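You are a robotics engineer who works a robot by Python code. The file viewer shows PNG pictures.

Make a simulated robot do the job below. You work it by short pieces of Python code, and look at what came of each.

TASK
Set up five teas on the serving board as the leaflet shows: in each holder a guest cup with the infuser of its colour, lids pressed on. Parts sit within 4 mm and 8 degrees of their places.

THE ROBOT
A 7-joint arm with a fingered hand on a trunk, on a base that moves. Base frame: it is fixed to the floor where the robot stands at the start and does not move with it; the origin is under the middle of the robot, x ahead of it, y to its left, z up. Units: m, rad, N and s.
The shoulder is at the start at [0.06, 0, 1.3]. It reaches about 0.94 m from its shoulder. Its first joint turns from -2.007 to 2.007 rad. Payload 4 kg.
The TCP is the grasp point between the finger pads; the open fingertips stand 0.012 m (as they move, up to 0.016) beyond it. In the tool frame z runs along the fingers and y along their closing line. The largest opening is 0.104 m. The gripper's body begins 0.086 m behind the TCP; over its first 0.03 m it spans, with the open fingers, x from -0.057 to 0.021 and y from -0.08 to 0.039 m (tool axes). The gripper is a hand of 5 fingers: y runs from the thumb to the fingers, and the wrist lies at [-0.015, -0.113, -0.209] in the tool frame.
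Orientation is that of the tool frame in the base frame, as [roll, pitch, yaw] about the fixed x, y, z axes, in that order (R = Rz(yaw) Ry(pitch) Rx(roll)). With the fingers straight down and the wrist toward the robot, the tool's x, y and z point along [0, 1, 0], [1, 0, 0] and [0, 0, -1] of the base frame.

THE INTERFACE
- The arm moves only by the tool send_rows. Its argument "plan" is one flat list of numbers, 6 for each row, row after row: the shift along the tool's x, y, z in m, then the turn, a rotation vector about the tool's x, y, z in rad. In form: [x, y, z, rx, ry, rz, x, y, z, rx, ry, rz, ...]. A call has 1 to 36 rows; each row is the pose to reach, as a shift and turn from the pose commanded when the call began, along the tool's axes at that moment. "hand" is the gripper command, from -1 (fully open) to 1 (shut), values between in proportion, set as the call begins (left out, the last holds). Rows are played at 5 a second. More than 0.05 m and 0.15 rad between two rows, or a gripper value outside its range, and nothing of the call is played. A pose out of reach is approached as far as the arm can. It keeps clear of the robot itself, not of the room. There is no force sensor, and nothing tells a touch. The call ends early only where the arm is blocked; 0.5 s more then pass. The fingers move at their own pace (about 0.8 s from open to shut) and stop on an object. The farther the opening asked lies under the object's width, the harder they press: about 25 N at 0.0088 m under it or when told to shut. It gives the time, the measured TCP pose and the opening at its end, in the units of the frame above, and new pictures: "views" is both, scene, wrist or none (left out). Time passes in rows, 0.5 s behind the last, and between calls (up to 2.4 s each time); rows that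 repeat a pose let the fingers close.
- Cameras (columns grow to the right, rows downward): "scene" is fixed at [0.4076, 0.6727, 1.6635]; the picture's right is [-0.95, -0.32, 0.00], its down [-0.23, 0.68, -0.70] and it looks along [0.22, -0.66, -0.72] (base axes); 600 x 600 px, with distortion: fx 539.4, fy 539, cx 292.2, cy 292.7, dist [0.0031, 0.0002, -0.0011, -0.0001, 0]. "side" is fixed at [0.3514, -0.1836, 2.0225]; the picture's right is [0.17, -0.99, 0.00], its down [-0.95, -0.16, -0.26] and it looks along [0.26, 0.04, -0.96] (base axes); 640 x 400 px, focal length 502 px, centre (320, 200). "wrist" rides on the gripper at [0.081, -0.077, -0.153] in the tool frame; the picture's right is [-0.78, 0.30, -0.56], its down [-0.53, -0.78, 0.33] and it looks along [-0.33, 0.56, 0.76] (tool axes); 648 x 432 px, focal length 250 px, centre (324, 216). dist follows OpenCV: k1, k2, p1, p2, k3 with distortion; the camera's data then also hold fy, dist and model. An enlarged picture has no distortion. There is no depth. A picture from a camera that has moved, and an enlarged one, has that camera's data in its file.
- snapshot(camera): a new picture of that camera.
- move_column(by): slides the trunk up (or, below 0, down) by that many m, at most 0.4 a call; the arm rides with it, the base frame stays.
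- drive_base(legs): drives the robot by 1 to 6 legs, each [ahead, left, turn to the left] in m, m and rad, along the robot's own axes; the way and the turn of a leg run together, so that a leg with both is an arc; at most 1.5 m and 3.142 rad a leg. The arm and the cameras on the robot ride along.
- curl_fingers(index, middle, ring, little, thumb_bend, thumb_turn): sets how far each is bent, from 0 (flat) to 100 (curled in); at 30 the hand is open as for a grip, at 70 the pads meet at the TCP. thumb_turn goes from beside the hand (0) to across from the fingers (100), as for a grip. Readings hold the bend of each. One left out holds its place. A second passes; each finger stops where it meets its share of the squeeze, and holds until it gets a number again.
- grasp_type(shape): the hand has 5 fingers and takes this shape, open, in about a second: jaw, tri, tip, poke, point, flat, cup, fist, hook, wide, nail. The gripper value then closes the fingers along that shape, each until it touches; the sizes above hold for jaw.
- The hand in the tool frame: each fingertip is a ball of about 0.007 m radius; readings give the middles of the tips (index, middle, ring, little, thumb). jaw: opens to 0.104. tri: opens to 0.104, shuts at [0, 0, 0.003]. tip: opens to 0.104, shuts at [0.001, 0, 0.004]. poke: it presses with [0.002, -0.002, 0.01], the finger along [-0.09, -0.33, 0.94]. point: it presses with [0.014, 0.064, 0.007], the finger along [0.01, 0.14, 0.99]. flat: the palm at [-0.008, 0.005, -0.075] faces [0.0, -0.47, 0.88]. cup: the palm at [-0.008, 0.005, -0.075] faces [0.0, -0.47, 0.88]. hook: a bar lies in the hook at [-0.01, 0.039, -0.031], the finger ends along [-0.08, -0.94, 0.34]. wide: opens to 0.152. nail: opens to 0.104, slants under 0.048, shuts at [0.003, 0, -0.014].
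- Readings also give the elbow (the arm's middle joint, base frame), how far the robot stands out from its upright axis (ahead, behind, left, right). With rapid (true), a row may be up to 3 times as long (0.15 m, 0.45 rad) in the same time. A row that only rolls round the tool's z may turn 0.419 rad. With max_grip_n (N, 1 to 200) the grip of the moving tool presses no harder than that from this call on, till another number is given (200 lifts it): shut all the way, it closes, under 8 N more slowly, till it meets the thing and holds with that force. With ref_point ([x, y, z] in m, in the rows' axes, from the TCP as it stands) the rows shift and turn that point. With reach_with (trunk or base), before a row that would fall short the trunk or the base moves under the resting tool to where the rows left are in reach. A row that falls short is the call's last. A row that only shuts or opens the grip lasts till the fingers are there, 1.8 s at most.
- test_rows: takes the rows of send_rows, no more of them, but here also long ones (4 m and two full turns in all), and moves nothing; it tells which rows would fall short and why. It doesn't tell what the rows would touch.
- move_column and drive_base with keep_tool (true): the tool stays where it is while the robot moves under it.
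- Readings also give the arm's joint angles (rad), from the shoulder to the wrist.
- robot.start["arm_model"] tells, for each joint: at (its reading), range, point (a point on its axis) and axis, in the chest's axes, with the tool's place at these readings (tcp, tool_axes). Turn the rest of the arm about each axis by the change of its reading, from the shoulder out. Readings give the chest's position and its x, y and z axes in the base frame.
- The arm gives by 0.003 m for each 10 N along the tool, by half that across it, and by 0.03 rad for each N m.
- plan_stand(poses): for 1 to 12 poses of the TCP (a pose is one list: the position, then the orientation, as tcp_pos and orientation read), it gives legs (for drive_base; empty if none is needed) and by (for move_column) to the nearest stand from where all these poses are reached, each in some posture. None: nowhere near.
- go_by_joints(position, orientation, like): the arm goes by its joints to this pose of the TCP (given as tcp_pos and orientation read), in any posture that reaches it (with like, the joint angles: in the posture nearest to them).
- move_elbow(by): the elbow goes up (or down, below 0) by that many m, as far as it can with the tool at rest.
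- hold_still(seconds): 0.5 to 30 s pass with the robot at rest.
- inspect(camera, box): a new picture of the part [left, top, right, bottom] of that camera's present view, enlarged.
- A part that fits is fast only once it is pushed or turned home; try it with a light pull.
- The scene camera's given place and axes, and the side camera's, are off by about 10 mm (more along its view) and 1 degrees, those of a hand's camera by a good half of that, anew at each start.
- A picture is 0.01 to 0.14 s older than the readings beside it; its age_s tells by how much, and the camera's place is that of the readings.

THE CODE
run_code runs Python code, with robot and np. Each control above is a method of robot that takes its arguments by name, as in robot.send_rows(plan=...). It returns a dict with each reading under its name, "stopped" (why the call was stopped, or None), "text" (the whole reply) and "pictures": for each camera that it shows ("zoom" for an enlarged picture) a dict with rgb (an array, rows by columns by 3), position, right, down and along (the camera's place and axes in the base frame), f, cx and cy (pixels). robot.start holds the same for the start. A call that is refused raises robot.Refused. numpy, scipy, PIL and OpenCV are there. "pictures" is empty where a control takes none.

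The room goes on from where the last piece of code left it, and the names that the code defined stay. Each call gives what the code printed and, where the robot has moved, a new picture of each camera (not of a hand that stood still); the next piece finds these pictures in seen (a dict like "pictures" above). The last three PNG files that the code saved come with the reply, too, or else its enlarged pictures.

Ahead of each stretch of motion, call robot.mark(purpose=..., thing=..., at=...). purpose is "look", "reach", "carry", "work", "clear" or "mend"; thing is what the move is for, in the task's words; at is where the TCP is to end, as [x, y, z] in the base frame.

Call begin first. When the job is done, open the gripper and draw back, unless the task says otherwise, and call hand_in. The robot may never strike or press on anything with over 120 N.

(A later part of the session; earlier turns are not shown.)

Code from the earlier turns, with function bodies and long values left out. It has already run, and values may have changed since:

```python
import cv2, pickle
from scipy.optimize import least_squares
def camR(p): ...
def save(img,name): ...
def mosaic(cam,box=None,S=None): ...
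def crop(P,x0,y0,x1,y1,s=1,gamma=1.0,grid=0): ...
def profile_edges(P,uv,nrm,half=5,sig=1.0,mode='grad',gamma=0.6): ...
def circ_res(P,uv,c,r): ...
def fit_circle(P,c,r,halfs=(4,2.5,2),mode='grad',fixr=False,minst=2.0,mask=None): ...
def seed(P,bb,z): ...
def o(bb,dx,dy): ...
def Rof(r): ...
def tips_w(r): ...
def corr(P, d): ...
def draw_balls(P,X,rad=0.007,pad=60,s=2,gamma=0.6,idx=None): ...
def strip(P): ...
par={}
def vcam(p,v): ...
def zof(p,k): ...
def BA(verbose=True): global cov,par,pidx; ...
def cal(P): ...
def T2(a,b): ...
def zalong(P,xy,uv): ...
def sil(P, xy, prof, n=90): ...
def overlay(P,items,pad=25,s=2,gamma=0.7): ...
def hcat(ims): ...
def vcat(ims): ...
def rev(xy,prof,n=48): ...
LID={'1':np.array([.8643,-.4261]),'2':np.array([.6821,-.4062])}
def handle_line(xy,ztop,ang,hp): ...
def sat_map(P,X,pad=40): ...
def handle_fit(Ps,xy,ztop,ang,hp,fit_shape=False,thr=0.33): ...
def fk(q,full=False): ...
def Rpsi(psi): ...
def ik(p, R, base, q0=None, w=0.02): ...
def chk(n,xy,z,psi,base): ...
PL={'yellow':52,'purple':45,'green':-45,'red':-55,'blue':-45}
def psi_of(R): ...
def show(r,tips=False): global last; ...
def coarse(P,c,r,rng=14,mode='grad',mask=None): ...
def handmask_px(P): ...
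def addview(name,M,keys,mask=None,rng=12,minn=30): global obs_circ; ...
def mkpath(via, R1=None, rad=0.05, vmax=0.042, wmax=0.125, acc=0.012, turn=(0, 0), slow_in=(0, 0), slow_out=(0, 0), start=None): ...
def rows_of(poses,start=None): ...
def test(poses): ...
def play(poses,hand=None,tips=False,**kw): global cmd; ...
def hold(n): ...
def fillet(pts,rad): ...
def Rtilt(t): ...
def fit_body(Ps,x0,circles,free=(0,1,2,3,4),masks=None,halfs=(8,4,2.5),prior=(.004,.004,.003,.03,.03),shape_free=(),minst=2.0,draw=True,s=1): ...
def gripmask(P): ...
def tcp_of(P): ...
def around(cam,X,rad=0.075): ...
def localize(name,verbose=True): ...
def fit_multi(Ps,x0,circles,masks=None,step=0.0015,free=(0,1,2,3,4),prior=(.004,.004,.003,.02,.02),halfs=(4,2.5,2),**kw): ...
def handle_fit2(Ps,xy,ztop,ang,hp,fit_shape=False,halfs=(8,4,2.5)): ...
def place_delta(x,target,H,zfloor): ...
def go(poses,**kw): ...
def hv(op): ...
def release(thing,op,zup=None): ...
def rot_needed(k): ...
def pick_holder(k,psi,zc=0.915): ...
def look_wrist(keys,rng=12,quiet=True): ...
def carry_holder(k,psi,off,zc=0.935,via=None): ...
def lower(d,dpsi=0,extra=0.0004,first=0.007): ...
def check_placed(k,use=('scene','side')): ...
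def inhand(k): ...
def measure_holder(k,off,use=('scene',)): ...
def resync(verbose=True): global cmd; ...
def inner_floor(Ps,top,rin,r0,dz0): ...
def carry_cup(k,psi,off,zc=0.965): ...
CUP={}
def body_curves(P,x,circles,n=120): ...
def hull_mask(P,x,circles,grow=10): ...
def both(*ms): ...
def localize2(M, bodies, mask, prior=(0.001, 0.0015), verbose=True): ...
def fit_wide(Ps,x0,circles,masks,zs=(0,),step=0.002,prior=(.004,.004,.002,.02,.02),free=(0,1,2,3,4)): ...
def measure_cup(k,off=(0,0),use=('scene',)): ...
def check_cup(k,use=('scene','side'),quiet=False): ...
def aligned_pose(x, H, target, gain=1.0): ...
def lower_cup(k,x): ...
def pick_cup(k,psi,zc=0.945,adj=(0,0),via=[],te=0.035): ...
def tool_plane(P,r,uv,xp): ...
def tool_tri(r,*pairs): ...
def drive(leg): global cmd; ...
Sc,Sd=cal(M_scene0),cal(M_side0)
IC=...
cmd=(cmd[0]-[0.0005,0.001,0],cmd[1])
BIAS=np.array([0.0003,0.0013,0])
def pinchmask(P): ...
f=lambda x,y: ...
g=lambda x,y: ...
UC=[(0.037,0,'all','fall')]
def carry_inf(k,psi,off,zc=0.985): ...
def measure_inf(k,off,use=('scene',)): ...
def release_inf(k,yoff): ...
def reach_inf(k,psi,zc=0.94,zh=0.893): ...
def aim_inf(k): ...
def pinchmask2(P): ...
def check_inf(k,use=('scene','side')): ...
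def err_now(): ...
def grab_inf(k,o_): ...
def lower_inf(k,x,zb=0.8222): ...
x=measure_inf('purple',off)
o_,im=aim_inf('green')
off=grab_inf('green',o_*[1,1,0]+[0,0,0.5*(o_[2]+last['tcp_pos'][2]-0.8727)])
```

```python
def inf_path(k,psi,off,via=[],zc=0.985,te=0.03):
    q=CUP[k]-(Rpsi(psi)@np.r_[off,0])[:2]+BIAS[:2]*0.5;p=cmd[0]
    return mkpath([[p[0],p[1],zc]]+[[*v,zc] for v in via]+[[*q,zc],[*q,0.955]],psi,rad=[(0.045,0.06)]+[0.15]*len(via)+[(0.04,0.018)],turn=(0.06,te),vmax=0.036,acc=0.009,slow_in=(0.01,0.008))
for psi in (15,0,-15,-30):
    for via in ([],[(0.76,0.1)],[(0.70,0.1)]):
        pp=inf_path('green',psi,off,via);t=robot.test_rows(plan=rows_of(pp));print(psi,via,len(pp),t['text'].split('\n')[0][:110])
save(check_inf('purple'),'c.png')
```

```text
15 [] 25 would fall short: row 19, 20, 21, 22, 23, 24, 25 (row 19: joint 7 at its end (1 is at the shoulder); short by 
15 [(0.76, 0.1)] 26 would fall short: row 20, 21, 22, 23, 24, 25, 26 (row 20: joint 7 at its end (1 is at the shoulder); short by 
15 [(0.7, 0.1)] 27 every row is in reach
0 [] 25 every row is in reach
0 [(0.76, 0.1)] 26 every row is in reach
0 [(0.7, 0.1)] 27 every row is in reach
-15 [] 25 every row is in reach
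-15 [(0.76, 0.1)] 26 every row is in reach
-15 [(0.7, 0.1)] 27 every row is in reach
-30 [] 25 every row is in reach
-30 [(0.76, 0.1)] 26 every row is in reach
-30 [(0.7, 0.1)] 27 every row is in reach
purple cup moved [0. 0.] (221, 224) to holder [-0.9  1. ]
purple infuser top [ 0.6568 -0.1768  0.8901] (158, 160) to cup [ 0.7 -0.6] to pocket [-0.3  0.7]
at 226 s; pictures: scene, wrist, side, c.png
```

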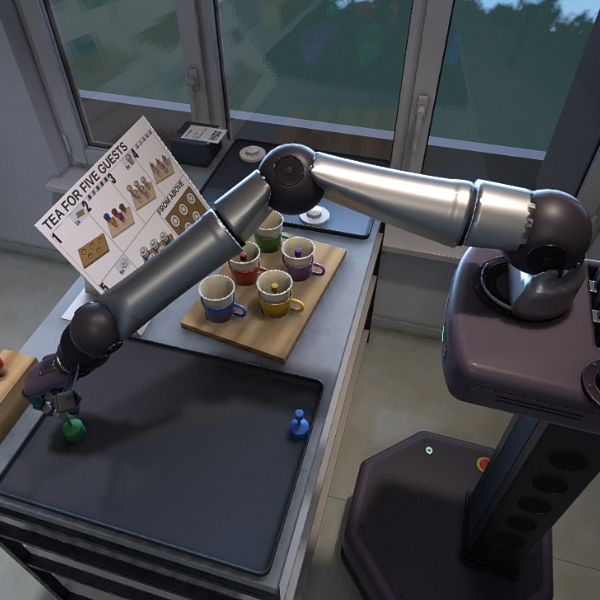

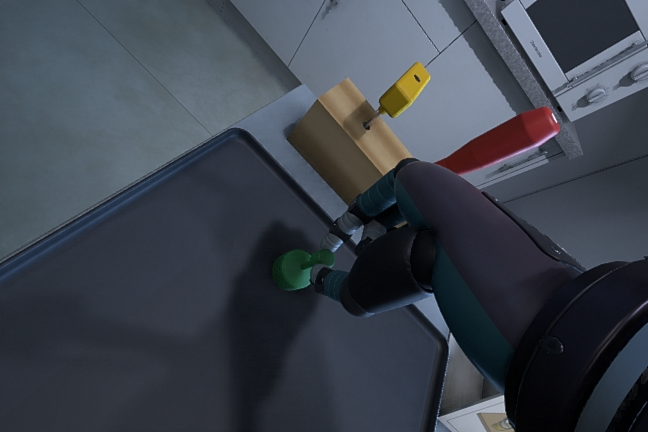

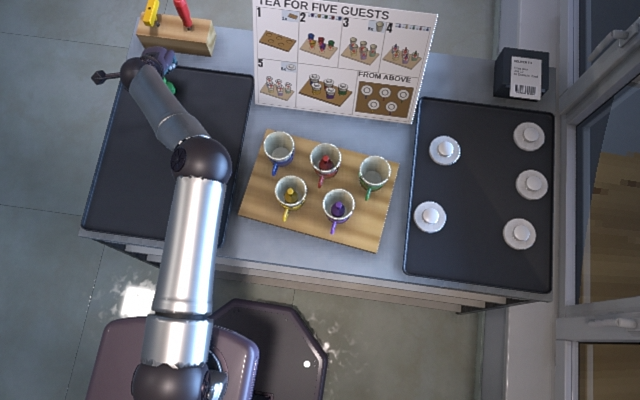

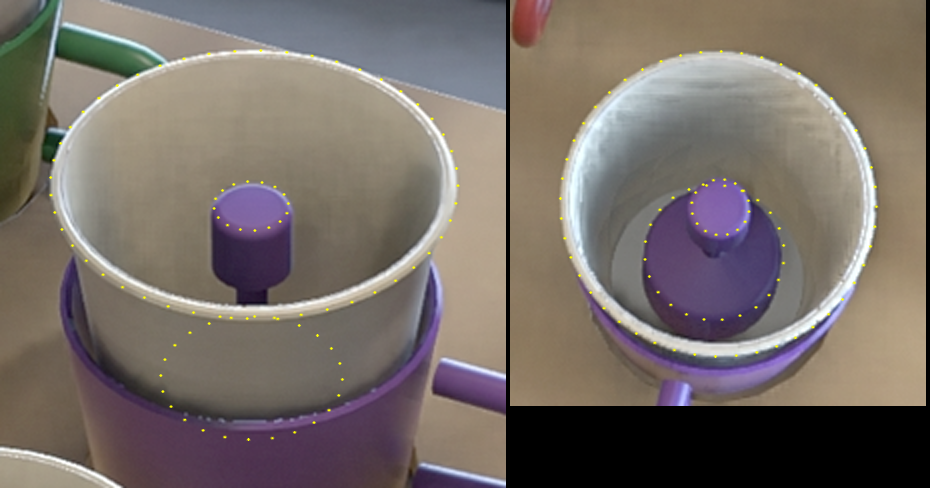

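```python
robot.mark(purpose='carry',thing='green infuser',at=[*map(float,CUP['green']),0.888])
go(inf_path('green',-20,off),tips=True)
x=measure_inf('green',off)
```

```text
t 232.1 tcp [ 0.7552 -0.25    0.9565] psi -19.98 tilt [-0.15  0.36] open 0.0132 stopped None err_mm [1.4 0.5 1.5]
   q [1.091, 0.979, 0.731, 1.635, 1.634, -0.311, -2.203] base [0.1812, 0.0374, 0.002] chest [0.1831, 0.0351, 1.1992]
   bend [67.0, 100.0, 100.0, 100.0, 64.0, 100.0] tips [[0.0011, 0.0113, 0.0045], [-0.0077, -0.003, -0.0573], [-0.0254, -0.0054, -0.0638], [-0.0379, -0.0057, -0.0687], [0.0015, -0.0142, 0.0025]]
wrist raw [ 0.7558 -0.249   0.9584  0.0166 -0.0233] (136, 139) in tool [ 0.0011  0.0003 -0.0019]
localize2 shift_mm [-2.2  5.7 -3.4] turn [-0.0005  0.0264  0.0003] inl 120 150
all [ 0.7582 -0.2561  0.9461  0.1108 -0.1843] (145, 182)
bottom to cup mm [-1.1605  5.7866] top [ 6.0934 -6.2865]
at 232 s; pictures: scene, wrist, side, a.png
```

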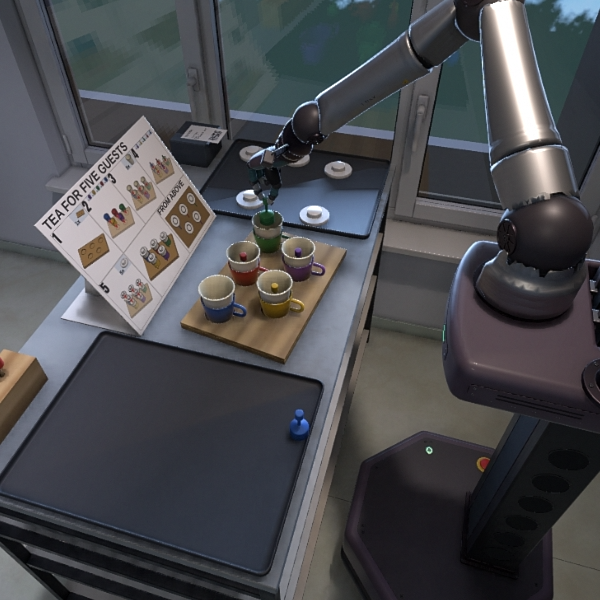

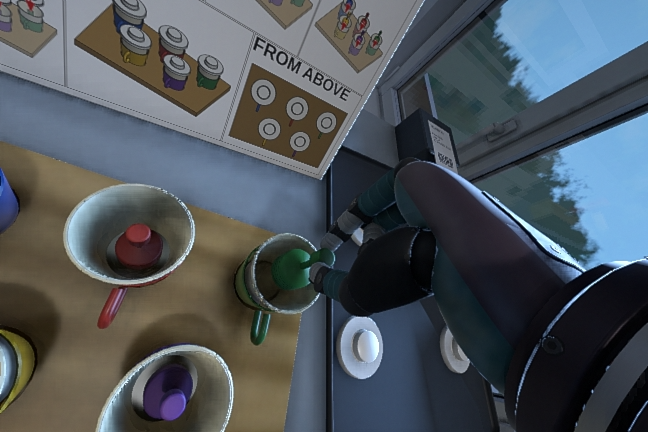

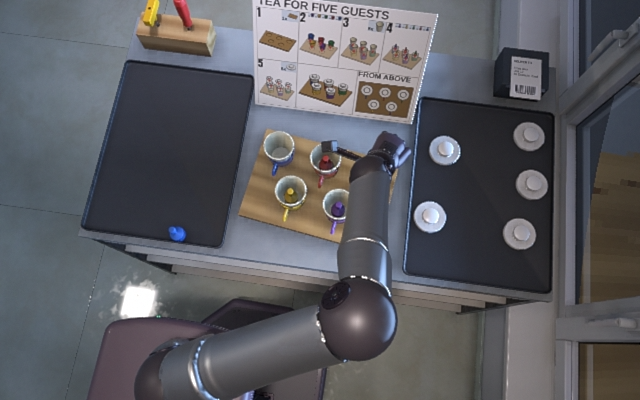

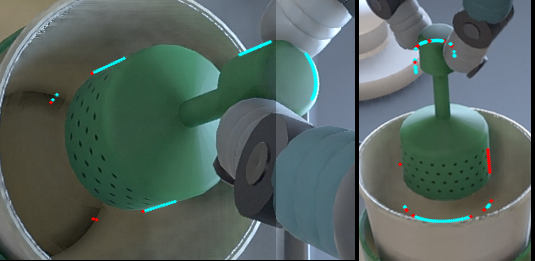

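```python
def rob(r,c): return np.sign(r)*c*np.sqrt(np.log1p((r/c)**2))
def localize2(M,bodies,mask,prior=(0.0012,0.0015),verbose=True,bias=None):
    V=cal(M);bias=LB if bias is None else bias;d0=np.r_[camR(V)@bias,0,0,0];best=None
    for st_ in [(0,0,0),(1,0,0),(-1,0,0),(0,1,0),(0,-1,0),(0,0,1),(0,0,-1)]:
        d=d0+np.r_[camR(V)@np.array(st_)*0.0015,0,0,0]
        for h in (8,4,2.5):
            C=corr(V,d);D=[]
            for x,cs in bodies:
                x=np.array(x,float)
                if (x[:3]-C['position'])@camR(C)[2]<0.07: continue
                cur=body_curves(C,x,cs);hull=cv2.convexHull(np.vstack([c[0] for c in cur]).astype(np.float32))
                for ci,((uv,nr),c) in enumerate(zip(cur,cs)):
                    if c[2]=='none': continue
                    keep=mask(uv)
                    if c[2]=='hull': keep&=np.array([cv2.pointPolygonTest(hull,(float(a),float(b)),True)<0.05 for a,b in uv])
                    e,st=profile_edges(C,uv,nr,h,mode=c[3] if len(c)>3 else 'grad');keep&=st>2
                    if keep.sum()>5: D.append((x,cs,ci,np.where(keep)[0],e[keep]))
            def f(d,raw=False):
                C=corr(V,d);o_=[]
                for x,cs,ci,k,e in D:
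                    uv,nr=body_curves(C,x,[cs[ci]])[0];o_.append(np.sum((e-uv[k])*nr[k],1))
                o_=np.concatenate(o_)
                if raw: return o_
                return np.r_[rob(o_,max(1,h/4))/2,(d-d0)/np.array([prior[0]]*3+[prior[1]]*3)]
            s=least_squares(f,d,x_scale=1e-3);d=s.x
        r_=f(d,True);sc=(np.abs(r_)<1.5).sum()
        if best is None or sc>best[0]: best=(sc,d,len(r_))
    sc,d,n=best;Q=corr(V,d)
    if verbose: print('localize2 shift_mm',np.round((Q['position']-V['position'])*1000,1),'turn',d[3:],'inl',int(sc),n)
    return Q
LB=np.array([0,-0.0017,0.0003])
x=measure_inf('green',off)
```

```text
wrist raw [ 0.7559 -0.2491  0.9584  0.0167 -0.0236] (137, 137) in tool [ 0.0011  0.0003 -0.0019]
localize2 shift_mm [-2.1 -1.2  0.1] turn [-0.0005 -0.0006  0.0004] inl 265 275
all [ 0.7543 -0.2513  0.9569  0.0231 -0.0331] (302, 313)
bottom to cup mm [0.621  0.7841] top [ 2.1421 -1.4026]
at 232 s; pictures: a.png
```

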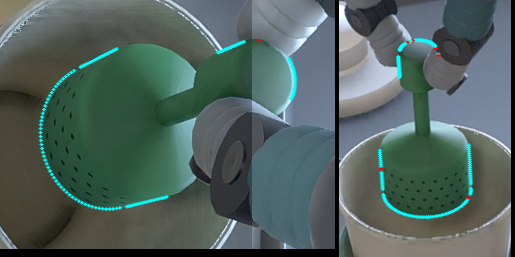

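```python
lower_inf('green',x,zb=0.8246)
release_inf('green',-0.001)
resync()
reach_inf('blue',10)
o_,im=aim_inf('blue')
off=grab_inf('blue',o_*[1,1,0]+[0,0,0.5*(o_[2]+last['tcp_pos'][2]-0.8727)])
carry_inf('blue',0,off)
x=measure_inf('blue',off)
save(check_inf('green'),'c.png')
```

```text
move_mm [ -1.4944   1.7938 -65.7346]
t 234.1 tcp [ 0.7534 -0.2479  0.8905] psi -20.00 tilt [ 1.26 -1.98] open 0.0116 stopped None err_mm [1.1 0.8 1.2]
   q [1.089, 1.141, 0.723, 1.642, 1.023, -0.349, -1.703] base [0.1812, 0.0374, 0.002] chest [0.1831, 0.0349, 1.1996]
   bend [67.0, 99.0, 100.0, 100.0, 65.0, 100.0] tips [[0.0011, 0.0113, 0.0045], [-0.0075, -0.0039, -0.0562], [-0.0254, -0.0054, -0.0638], [-0.0379, -0.0057, -0.0687], [0.0014, -0.0141, 0.003]]
t 236.0 tcp [ 0.7505 -0.2491  0.9265] psi -19.99 tilt [ 1.32 -2.  ] open 0.0189 stopped None err_mm [-0.9 -0.8  1.3]
   q [1.058, 1.018, 0.668, 1.67, 1.187, -0.286, -1.775] base [0.1812, 0.0374, 0.002] chest [0.183, 0.0353, 1.1995]
   bend [62.0, 93.0, 95.0, 96.0, 62.0, 100.0] tips [[0.0003, 0.0163, 0.0045], [-0.0091, -0.0028, -0.0472], [-0.0253, -0.0071, -0.0564], [-0.036, -0.0089, -0.0623], [-0.0005, -0.0179, 0.003]]
resync mm [0.15 0.1  0.48] deg [-0.029  0.012  0.006] rms [1.01 0.68 1.29 1.63 0.75 0.84]
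t 240.3 tcp [0.5398 0.2062 0.8928] psi 10.15 tilt [ 0.18 -0.14] open 0.026 stopped None err_mm [ 0.9  0.6 -0.2]
   q [0.393, 1.29, 1.005, 2.412, 0.67, -1.26, -1.012] base [0.1812, 0.0374, 0.002] chest [0.184, 0.0352, 1.1993]
   bend [59.0, 93.0, 95.0, 96.0, 61.0, 100.0] tips [[-0.0003, 0.0195, 0.0038], [-0.0091, -0.0028, -0.0472], [-0.0253, -0.0071, -0.0564], [-0.036, -0.0089, -0.0623], [-0.0005, -0.0219, 0.0026]]
knob in tool [-0.0014 -0.0017  0.0206] (151, 157) map [-0.0002  0.0002 -0.0005]
t 241.5 tcp [0.539  0.2047 0.8733] psi 10.15 tilt [ 0.18 -0.14] open 0.026 stopped None err_mm [0.5 0.4 1.7]
   q [0.382, 1.354, 0.941, 2.388, 0.588, -1.271, -0.995] base [0.1812, 0.0374, 0.002] chest [0.184, 0.0351, 1.1991]
t 242.7 tcp [0.5391 0.2046 0.8733] psi 10.15 tilt [ 0.18 -0.14] open 0.0116 stopped None err_mm [0.6 0.3 1.7]
   q [0.382, 1.354, 0.941, 2.388, 0.586, -1.272, -0.995] base [0.1812, 0.0374, 0.002] chest [0.1839, 0.0351, 1.199]
   bend [66.0, 96.0, 98.0, 99.0, 64.0, 100.0] tips [[0.0004, 0.0105, 0.0045], [-0.0082, -0.0034, -0.0513], [-0.0249, -0.0065, -0.0601], [-0.0353, -0.0096, -0.0665], [-0.0002, -0.0137, 0.0034]]
held [0.5376 0.2051 0.8744 0.0037 0.0167] (125, 134) in tool [ 0.0008 -0.0014 -0.0012]
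t 247.4 tcp [ 0.7792 -0.0109  0.9558] psi 0.07 tilt [-0.09  0.23] open 0.0127 stopped None err_mm [-1.3  0.6  0.8]
   q [0.92, 1.133, 1.077, 1.822, 1.22, -0.62, -1.944] base [0.1812, 0.0374, 0.002] chest [0.1837, 0.035, 1.1987]
   bend [66.0, 99.0, 100.0, 100.0, 64.0, 100.0] tips [[0.0004, 0.0105, 0.0045], [-0.008, -0.0026, -0.0556], [-0.0251, -0.0045, -0.064], [-0.0366, -0.0066, -0.0689], [0.0005, -0.0141, 0.0024]]
wrist raw [ 0.779  -0.0092  0.9546  0.0186  0.0144] (140, 151) in tool [ 0.0017 -0.0002  0.0012]
localize2 shift_mm [ 0.1 -2.   1.3] turn [-0.0003 -0.0032  0.0029] inl 330 338
all [ 0.779  -0.0107  0.9553  0.02    0.0127] (299, 318)
bottom to cup mm [-1.2415 -0.2016] top [0.079  0.6366]
green cup moved [0.1 0.1] (169, 190) to holder [-1.1 -0.3]
green infuser top [ 0.7527 -0.2499  0.8897] (160, 171) to cup [ 0.5 -0.1] to pocket [ 0.4 -0.9]
at 247 s; pictures: scene, wrist, side, b.png, a.png, c.png
```

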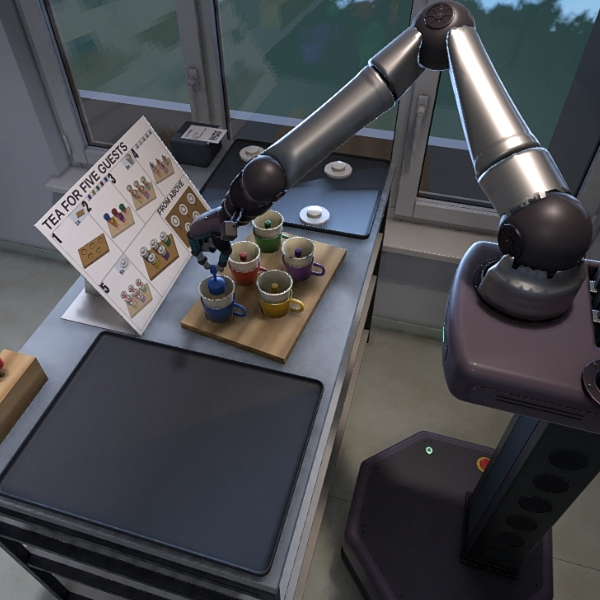

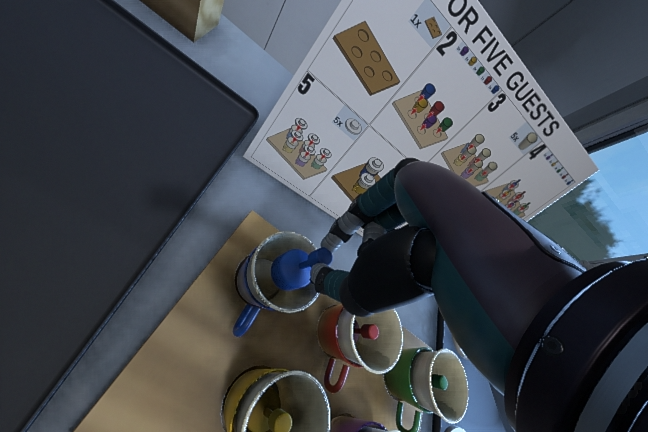

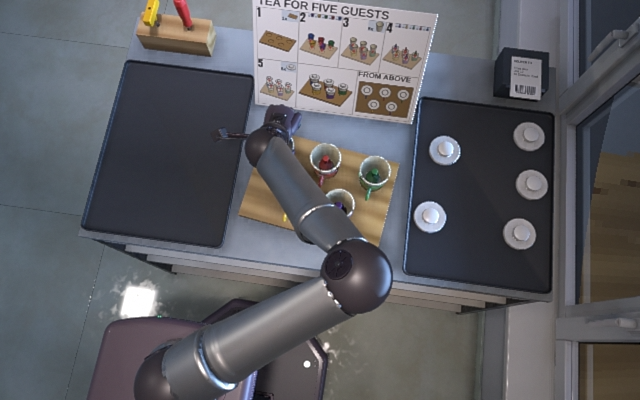

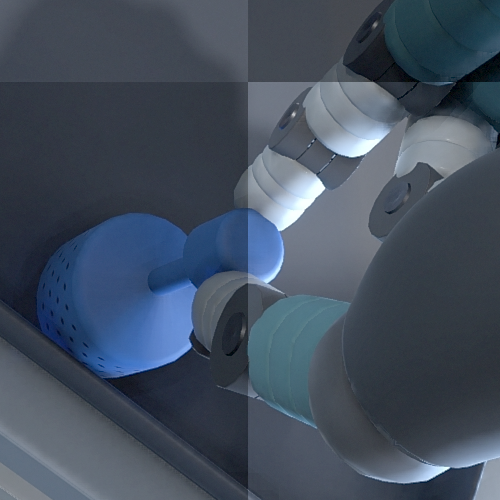

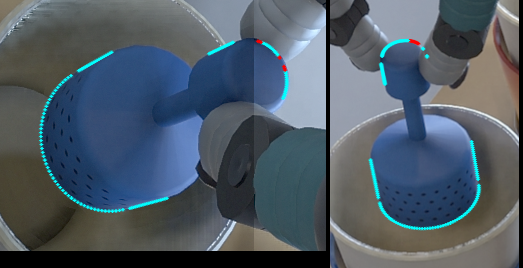

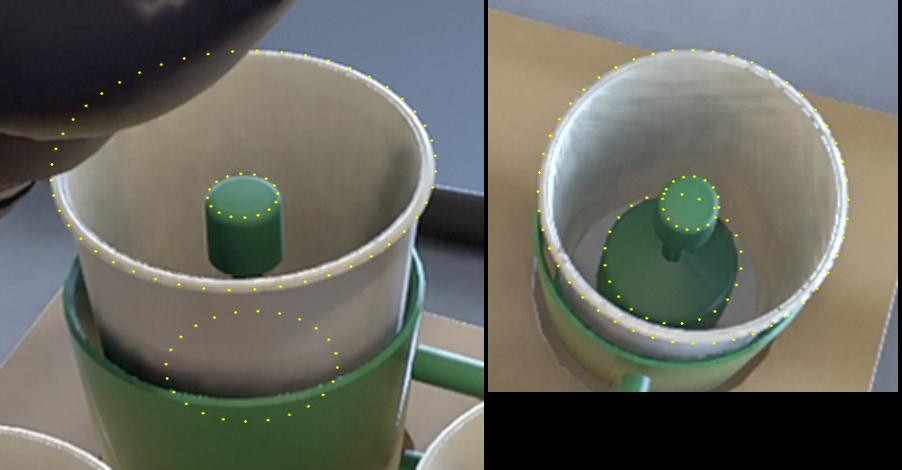

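```python
lower_inf('blue',x,zb=0.8246)
release_inf('blue',-0.001)
p=cmd[0]
robot.mark(purpose='reach',thing='lid',at=[0.682,-0.406,0.825])
play(mkpath([[p[0]-0.005,p[1],0.945],[p[0]-0.05,p[1],0.95]],-10,rad=0.015))
resync()
drive([0.003,-0.387,0])
r=robot.grasp_type(shape='tri');show(r,True)
ims=[check_inf(k) for k in PL]
save(vcat([hcat(ims[:2]),hcat(ims[2:4]),ims[4]]),'a.png')
```

```text
move_mm [ -0.2157  -0.3121 -64.3218]
t 249.1 tcp [ 0.782  -0.0115  0.8908] psi 0.11 tilt [1.29 0.69] open 0.0127 stopped None err_mm [1.7 0.3 0.1]
   q [0.908, 1.297, 1.014, 1.799, 0.937, -0.616, -1.785] base [0.1812, 0.0374, 0.002] chest [0.1838, 0.0336, 1.1987]
   bend [66.0, 99.0, 100.0, 100.0, 64.0, 100.0] tips [[0.0004, 0.0105, 0.0045], [-0.008, -0.0026, -0.0556], [-0.0251, -0.0045, -0.064], [-0.0366, -0.0066, -0.0689], [0.0005, -0.0141, 0.0024]]
t 251.3 tcp [ 0.7798 -0.0112  0.9257] psi 0.11 tilt [1.29 0.69] open 0.0187 stopped None err_mm [ 0.5  0.6 -1. ]
   q [0.923, 1.211, 1.051, 1.827, 1.052, -0.613, -1.841] base [0.1812, 0.0374, 0.002] chest [0.1831, 0.0342, 1.1976]
   bend [62.0, 93.0, 95.0, 96.0, 62.0, 100.0] tips [[0.0015, 0.0159, 0.0043], [-0.0093, -0.0034, -0.0473], [-0.025, -0.0072, -0.056], [-0.0359, -0.0078, -0.0625], [-0.0002, -0.0177, 0.0033]]
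t 252.7 tcp [ 0.7292 -0.0114  0.9496] psi -9.96 tilt [-0.    0.18] open 0.0187 stopped None err_mm [-0.1  0.4 -0.4]
   q [0.983, 1.122, 1.117, 2.011, 1.042, -0.796, -1.602] base [0.1812, 0.0374, 0.002] chest [0.1828, 0.0343, 1.1977]
resync mm [0.15 0.12 0.07] deg [-0.005 -0.017  0.017] rms [1.04 0.65 1.29 1.57 0.86 0.91]
t 255.5 tcp [ 0.7336 -0.3884  0.9508] psi -9.50 tilt [-0.12  0.19] open 0.0187 stopped None err_mm [0. 0. 0.]
   q [0.981, 1.122, 1.117, 2.011, 1.044, -0.796, -1.606] base [0.1886, -0.3414, 0.009] chest [0.1889, -0.3453, 1.2]
t 256.4 tcp [ 0.7337 -0.3883  0.9508] psi -9.50 tilt [-0.12  0.19] open 0.0965 stopped None err_mm [0.1 0.1 0. ]
   q [0.981, 1.122, 1.117, 2.011, 1.044, -0.796, -1.606] base [0.1887, -0.3416, 0.009] chest [0.1889, -0.3454, 1.2]
   bend [30.0, 35.0, 95.0, 96.0, 33.0, 98.0] tips [[0.0079, 0.0579, 0.0031], [-0.0083, 0.0536, 0.0041], [-0.025, -0.0072, -0.056], [-0.0359, -0.0078, -0.0625], [0.0001, -0.0586, 0.002]]
yellow cup moved [-0. -0.] (215, 224) to holder [ 1.4 -0.2]
yellow infuser top [ 0.6709 -0.058   0.8903] (139, 164) to cup [-0.3  1.7] to pocket [-0.3  0.5]
purple cup moved [-0.  0.] (226, 228) to holder [-0.9  1.1]
purple infuser top [ 0.6568 -0.1768  0.8901] (157, 160) to cup [ 0.7 -0.6] to pocket [-0.3  0.7]
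green cup moved [ 0.1 -0. ] (204, 216) to holder [-1.1 -0.3]
green infuser top [ 0.7527 -0.2499  0.8897] (150, 165) to cup [ 0.4 -0.1] to pocket [ 0.4 -0.9]
red cup moved [0.1 0.1] (214, 220) to holder [-0.5  1.4]
red infuser top [ 0.7671 -0.1281  0.8892] (134, 154) to cup [ 1.2 -0.1] to pocket [0.8 1.9]
blue cup moved [-0.2  0. ] (217, 228) to holder [-1.3  0.9]
blue infuser top [ 0.7793 -0.0116  0.8905] (134, 156) to cup [ 0.6 -0.3] to pocket [-0.9 -0.6]
at 256 s; pictures: scene, wrist, side, a.png
```

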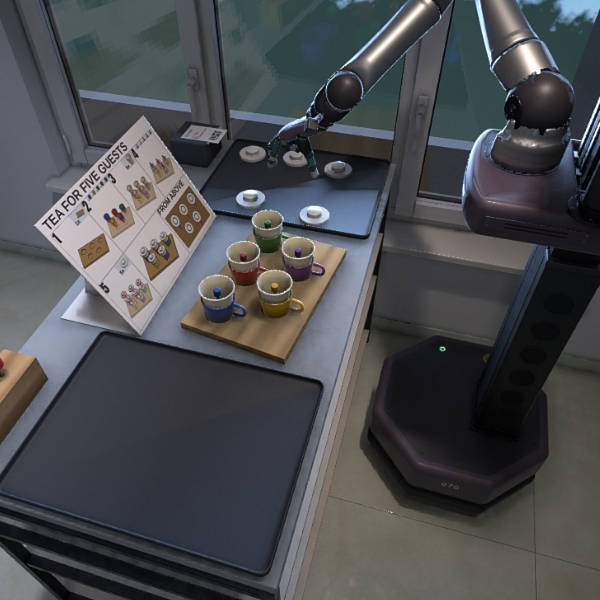

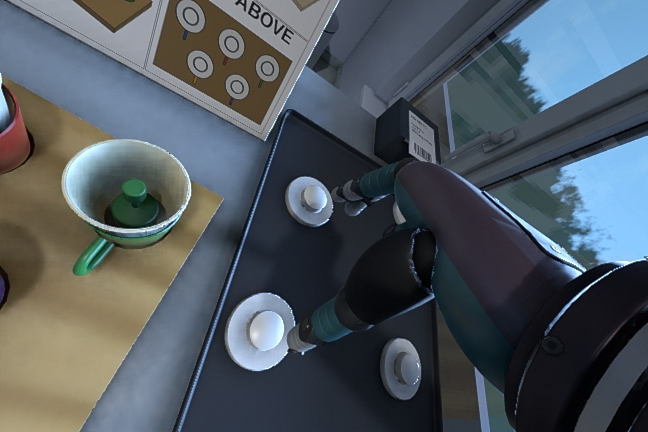

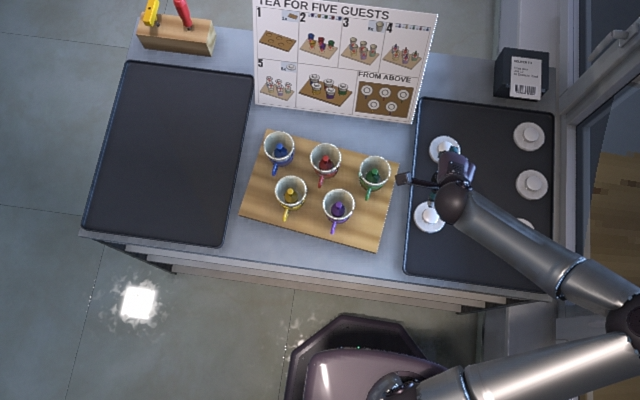

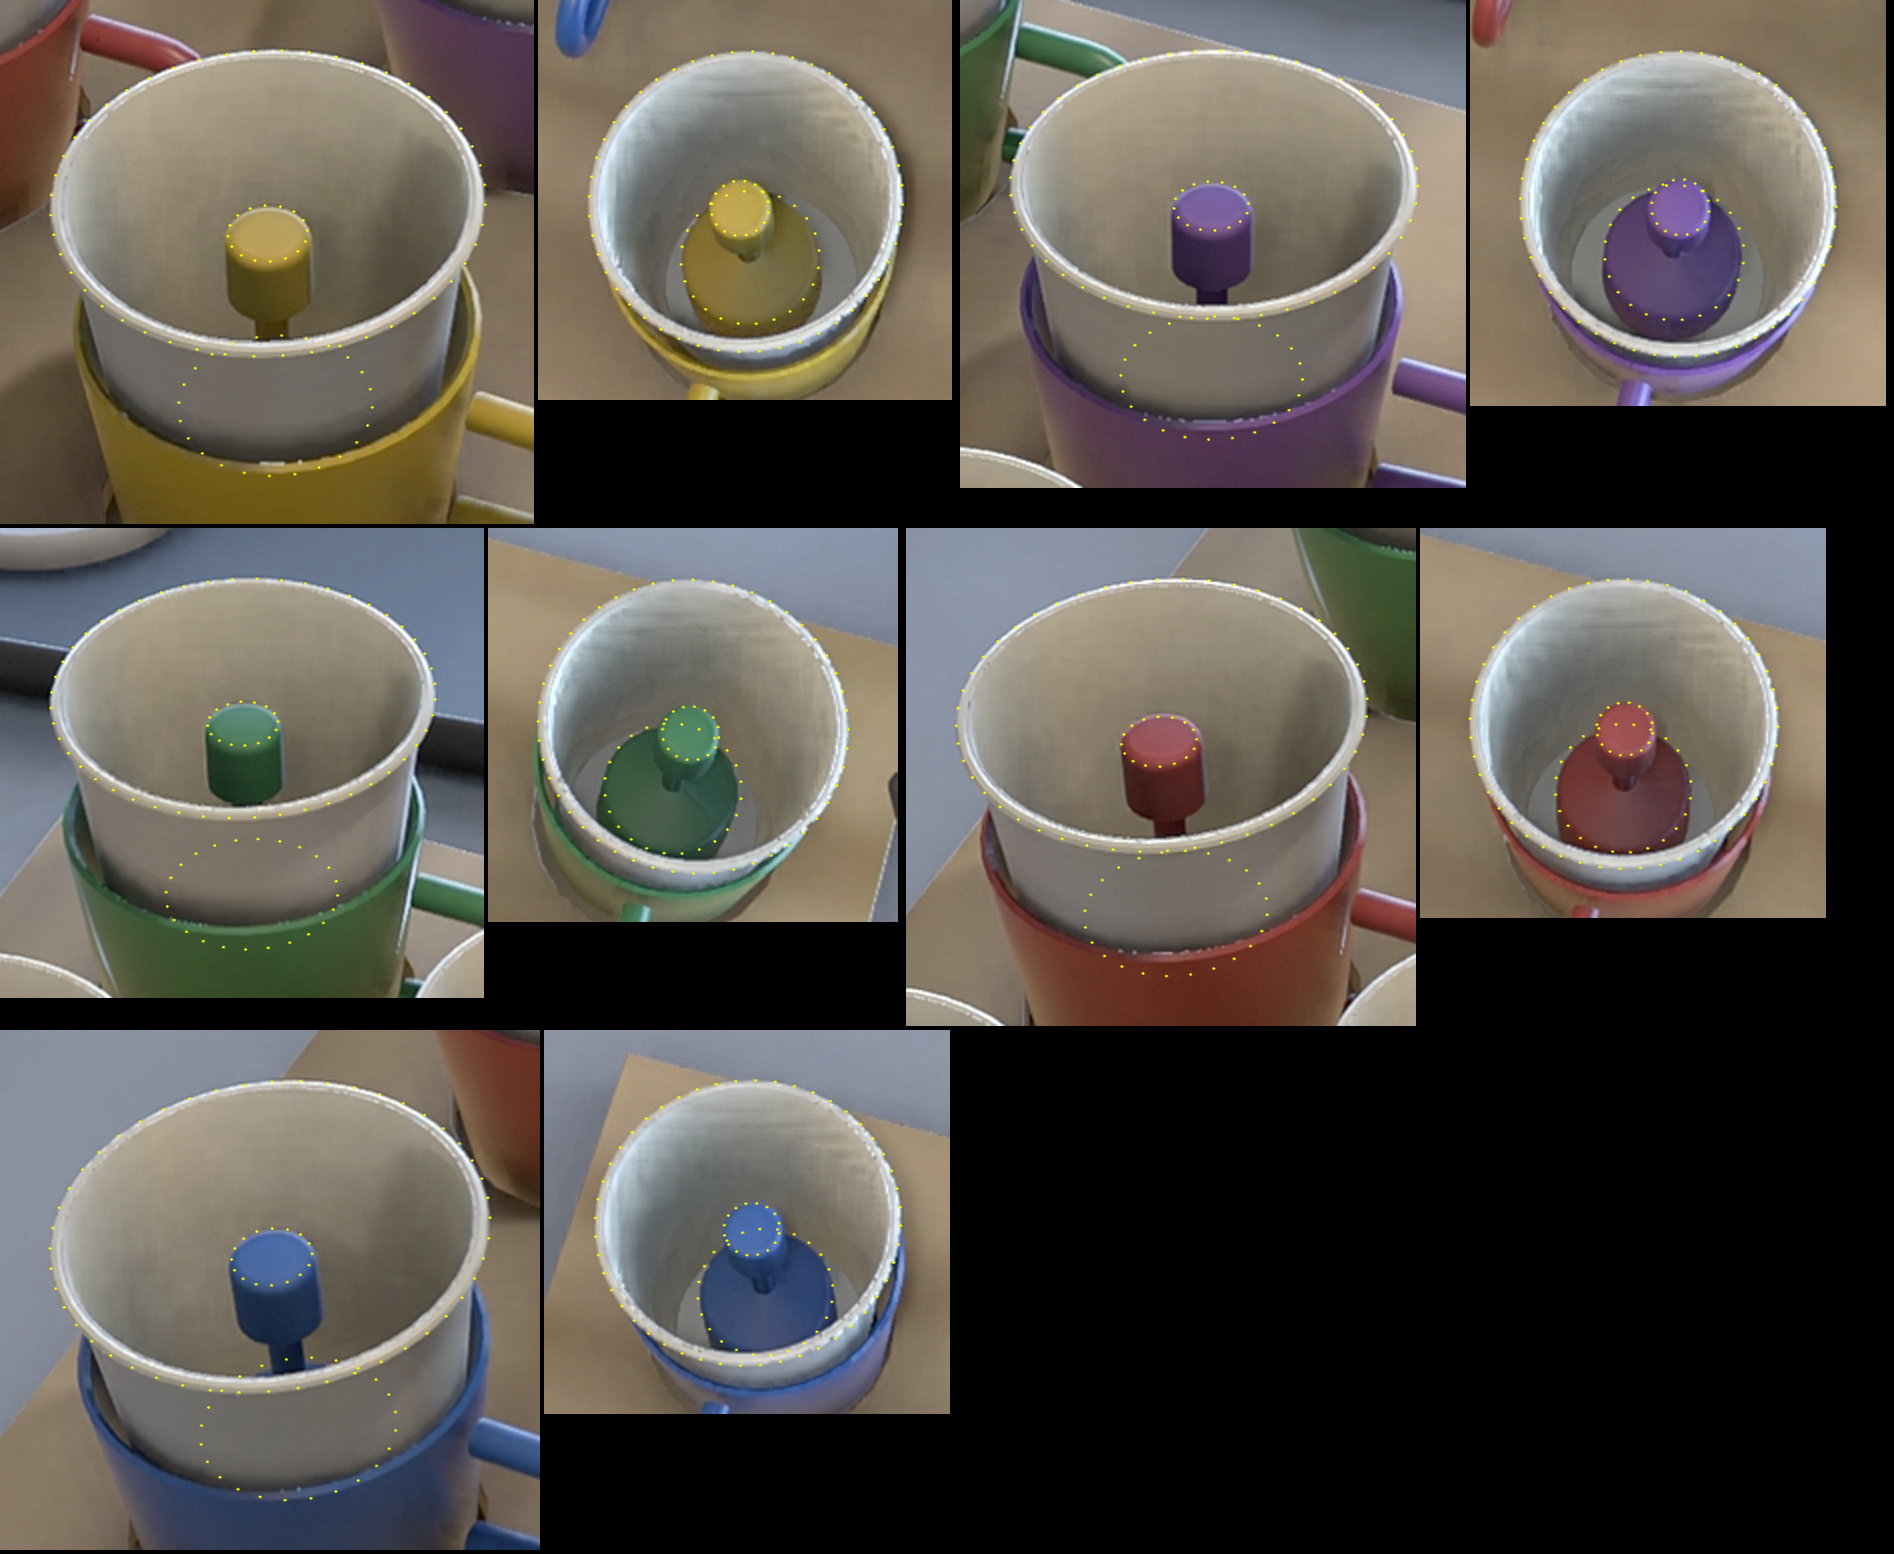

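```python
Mi=mosaic('wrist');Wi=cal(Mi)
LC=[(0.0188,0,'all'),(0.0378,-0.011,'all'),(0.0390,-0.0192,'hull')]
Ls={k:[around(c,[*LID[k],0.825]) for c in ('scene','side')] for k in LID}
ims=[]
for k in '12':
    x,cs,n,im=fit_body([Sc,Sd],[*LID[k],0.8253,0,0],LC,free=(0,1,2),halfs=(4,2.5,2),shape_free=((0,0),(1,0),(1,1),(2,0),(2,1)),s=2,minst=1.0)
    print(k,x[:3],n,[np.round(c[:2],4).tolist() for c in cs]);ims+=im
save(hcat(ims),'a.png')
save(crop(Mi,840,1120,1260,1520,s=2.5,gamma=0.7),'b.png')
```

```text
1 [ 0.8658 -0.4259  0.8248] (549, 571) [[0.019, 0.0], [0.0381, -0.0115], [0.0392, -0.0198]]
2 [ 0.6827 -0.4059  0.825 ] (554, 583) [[0.019, 0.0], [0.0382, -0.0115], [0.0392, -0.02]]
at 256 s; pictures: a.png, b.png
```

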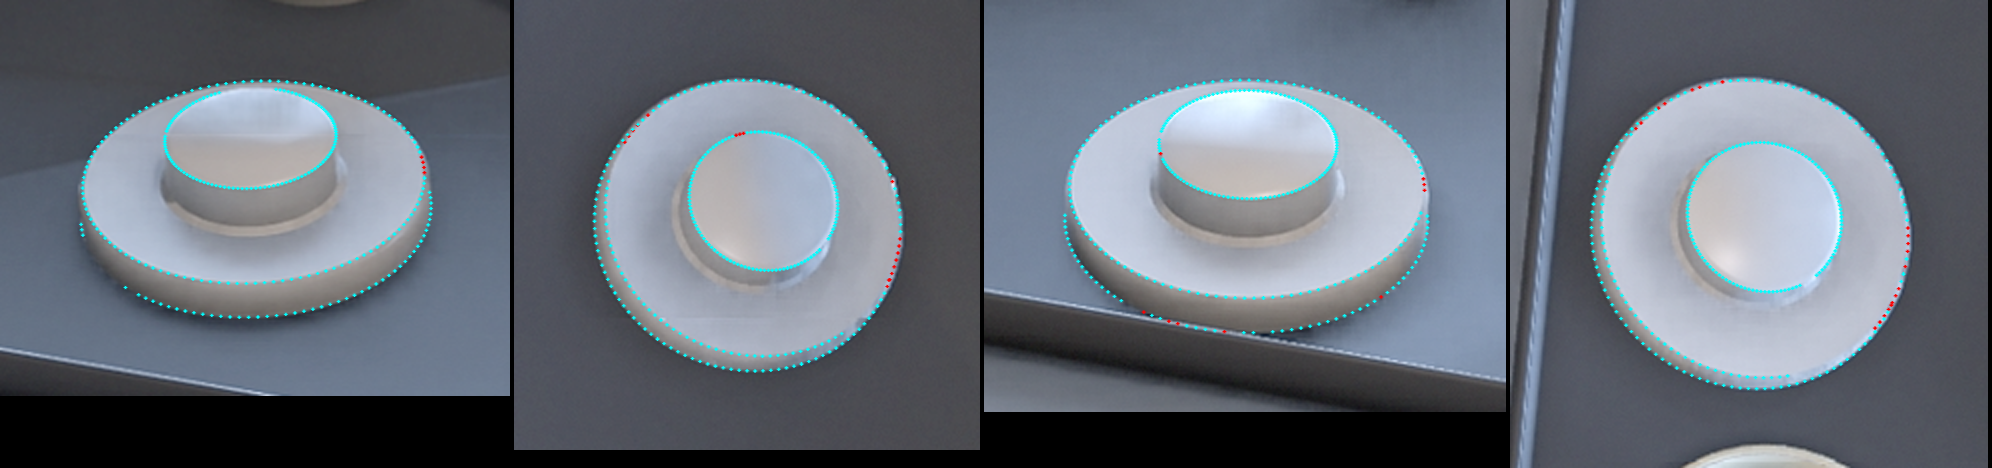

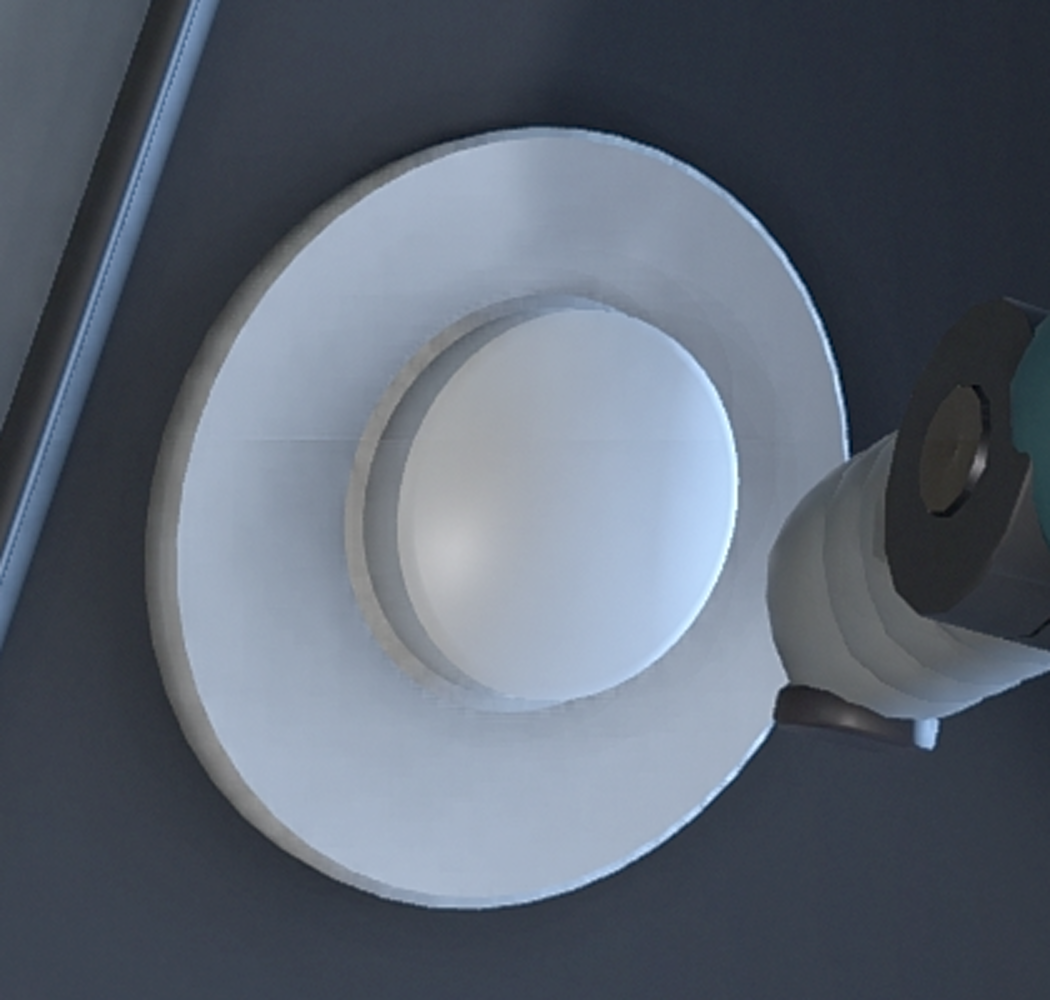

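```python
LC=[(0.019,0,'all'),(0.0381,-0.0115,'all'),(0.0392,-0.0127,'hull'),(0.0392,-0.020,'hull')]
for k in LID:
    Ps=[Sd]+([Sc] if k in '12' else [Ls[k][0]])
    x,cs,n,im=fit_body(Ps,[*LID[k],0.8249,0,0],LC,free=(0,1,2),halfs=(4,2.5,2),minst=1.0,prior=(.004,.004,.0005,1,1));LID[k]=x[:2].copy();print(k,x[:3],n)
LB=np.zeros(3)
W=localize2(Mi,[([*LID[k],0.8249,0,0],LC) for k in '125']+[([*CUP['green'],0.8966,0,0],UC)],handmask_px(Mi),prior=(0.002,0.0015))
LB=W['position']-Wi['position'];print(LB)
lidsLeft=list('12345')
def reach_lid(k,psi,zc=0.95,zh=0.848,via=[],te=0.03,op=0.052):
    xy=LID[k]-LB[:2];p=cmd[0];robot.mark(purpose='reach',thing='lid',at=[*map(float,xy),0.825])
    pts=([[p[0],p[1],zc]] if p[2]<zc-0.005 else []);rad=[(0.02,0.04)]*len(pts)
    pp=mkpath(pts+via+[[*xy,0.93 if pts else 0.90],[*xy,zh]],psi,rad=rad+[0.1]*len(via)+[(0.06,0.05)],turn=(0.02,te))
    go(pp,hand=hv(op),tips=True)
def lidmask(P):
    S=P['f']/249.83
    poly=np.array([[395,158],[420,158],[520,222],[590,268],[648,255],[648,432],[520,432],[470,355],[430,305],[375,332],[335,330],[305,318],[297,300],[303,280],[330,280],[345,283],[352,260],[366,244],[360,238],[338,232],[324,228],[327,210],[345,190],[362,178]],np.float32)
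    def m(uv):
        q=(uv-[P['cx'],P['cy']])/S+[324,216]
        return np.array([cv2.pointPolygonTest(poly,(float(a),float(b)),False)<0 for a,b in q])
    return m
def aim_lid(k):
    M=mosaic('wrist',[162,108,486,432]);Wm=cal(M)
    x,_,n,im=fit_wide([Wm],np.r_[LID[k],0.8249,0,0]-np.r_[LB,0,0],LC,[lidmask(Wm)],free=(0,1,2),prior=(.004,.004,.002,.02,.02))
    o_=Rof(last).T@(x[:3]-last['tcp_pos']);print('knob in tool',o_,n,'map',x[:3]-np.r_[LID[k],0.8249])
    return o_,im[0]
reach_lid('2',-15)
resync()
o_,im=aim_lid('2');save(im,'a.png')
```

```text
1 [ 0.8658 -0.4259  0.8248] (619, 646)
2 [ 0.6826 -0.4058  0.825 ] (608, 657)
3 [ 0.9396 -0.6408  0.8246] (618, 656)
4 [ 0.8076 -0.6541  0.8247] (567, 598)
5 [ 0.6746 -0.63    0.8248] (602, 647)
localize2 shift_mm [-0.8  0.2  0.2] turn [-0.0002 -0.0026  0.0009] inl 1018 1063
[-0.0008  0.0002  0.0002]
t 258.2 tcp [ 0.6843 -0.4051  0.8493] psi -15.11 tilt [-0.07  0.32] open 0.0531 stopped None err_mm [0.8 0.9 1.3]
   q [1.019, 1.382, 0.951, 2.079, 0.623, -0.93, -1.326] base [0.1887, -0.3416, 0.009] chest [0.1887, -0.3465, 1.1991]
   bend [50.0, 50.0, 95.0, 96.0, 50.0, 100.0] tips [[0.0076, 0.0337, 0.0036], [-0.0092, 0.0328, 0.0046], [-0.0245, -0.0067, -0.0546], [-0.0359, -0.0078, -0.0625], [-0.0001, -0.034, 0.0031]]
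resync mm [0.12 0.64 0.36] deg [ 0.237  0.111 -0.026] rms [0.58 0.27 0.75 0.48 0.27 0.52]
knob in tool [-0.001  -0.0003  0.0242] (269, 277) map [ 0.0011 -0.      0.0002]
at 258 s; pictures: scene, wrist, side, a.png
```

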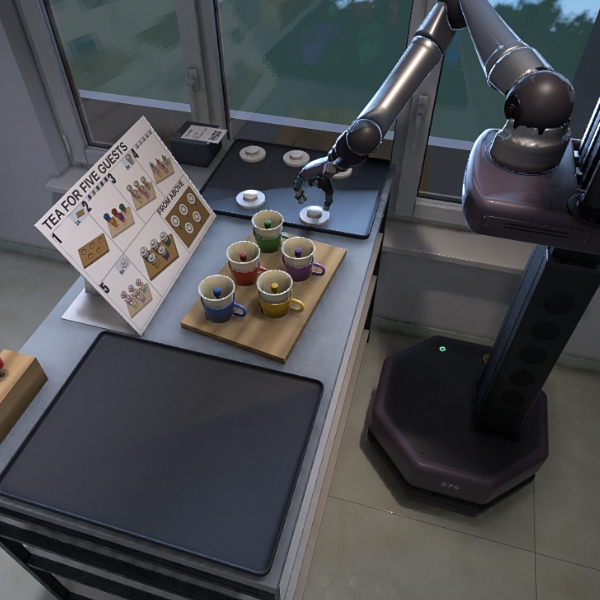

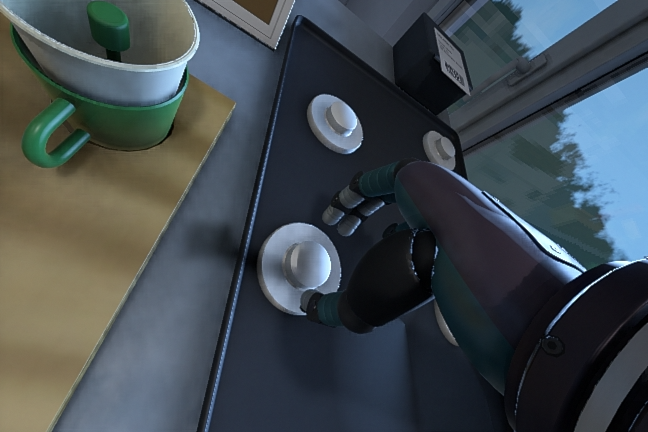

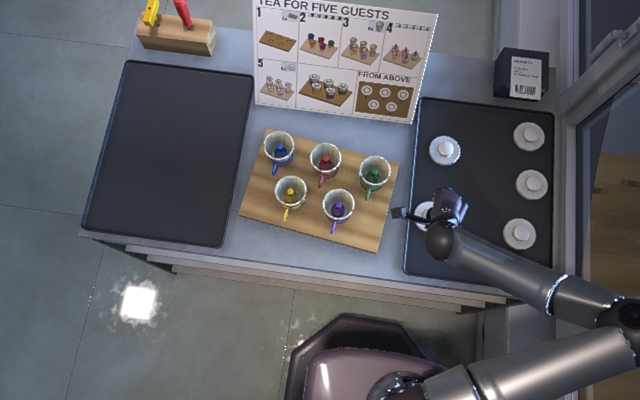

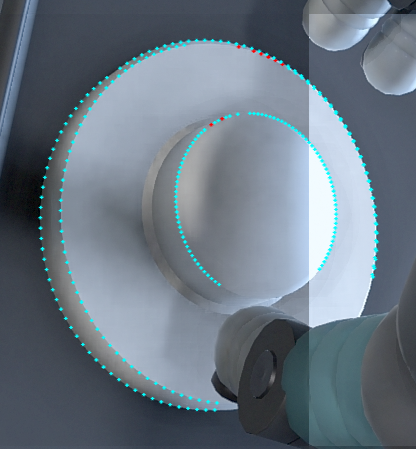

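```python
def lidmask2(P):
    S=P['f']/249.83
    poly=np.array([[395,158],[420,158],[520,222],[590,268],[648,255],[648,432],[520,432],[470,355],[430,305],[375,328],[335,324],[310,310],[302,292],[306,274],[330,274],[345,278],[352,258],[366,244],[358,243],[342,245],[319,237],[322,215],[345,192],[362,180]],np.float32)
    def m(uv):
        q=(uv-[P['cx'],P['cy']])/S+[324,216]
        return np.array([cv2.pointPolygonTest(poly,(float(a),float(b)),False)<0 for a,b in q])
    return m
def lid_in_hand(o0=(0,0,-0.0003),show_=True):
    M=mosaic('wrist',[162,108,486,432]);Wm=cal(M)
    x0=np.r_[np.array(last['tcp_pos'])+Rof(last)@o0,0,0]
    x,_,n,im=fit_wide([Wm],x0,LC,[lidmask2(Wm)],prior=(.003,.003,.0015,.03,.03));o2=Rof(last).T@(x[:3]-last['tcp_pos']);print('held',x,n,'in tool',o2)
    return x,o2,im[0]
def grab_lid(k,o_):
    R=cmd[1];p1=cmd[0]+R@(o_-np.array([0.0,0.0003,-0.0003]))+0.4*err_now()
    play(mkpath([[p1[0],p1[1],p1[2]+0.011],p1],rad=0.004,vmax=0.01,acc=0.006))
    play(hold(1),hand=hv(0.027),max_grip_n=12,tips=True);lidsLeft.remove(k)
    return lid_in_hand()
x,o2,im=grab_lid('2',o_)
G=around('scene',[*LID['2'],0.835])
save(im,'a.png');save(crop(G,130,100,450,420,s=3,gamma=.7),'b.png')
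```

```text
t 259.4 tcp [ 0.6843 -0.4063  0.824 ] psi -15.11 tilt [0.04 0.29] open 0.0531 stopped None err_mm [ 1.3 -0.3 -0.2]
   q [1.012, 1.443, 0.915, 2.046, 0.553, -0.935, -1.309] base [0.1887, -0.3416, 0.009] chest [0.1897, -0.3467, 1.1983]
t 260.2 tcp [ 0.6843 -0.4063  0.8239] psi -15.11 tilt [-0.07  0.32] open 0.0352 stopped None err_mm [ 1.3 -0.3 -0.3]
   q [1.014, 1.445, 0.915, 2.046, 0.555, -0.934, -1.311] base [0.1886, -0.3416, 0.009] chest [0.1896, -0.3467, 1.1982]
   bend [57.0, 58.0, 97.0, 98.0, 56.0, 100.0] tips [[0.0074, 0.0233, 0.0045], [-0.0097, 0.0228, 0.0035], [-0.0241, -0.0069, -0.0589], [-0.0358, -0.0077, -0.0641], [0.0009, -0.0241, 0.0021]]
held [ 0.6846 -0.4069  0.8248  0.0023  0.0017] (186, 188) in tool [-0.0005  0.0004 -0.0009]
at 260 s; pictures: scene, wrist, side, a.png, b.png
```

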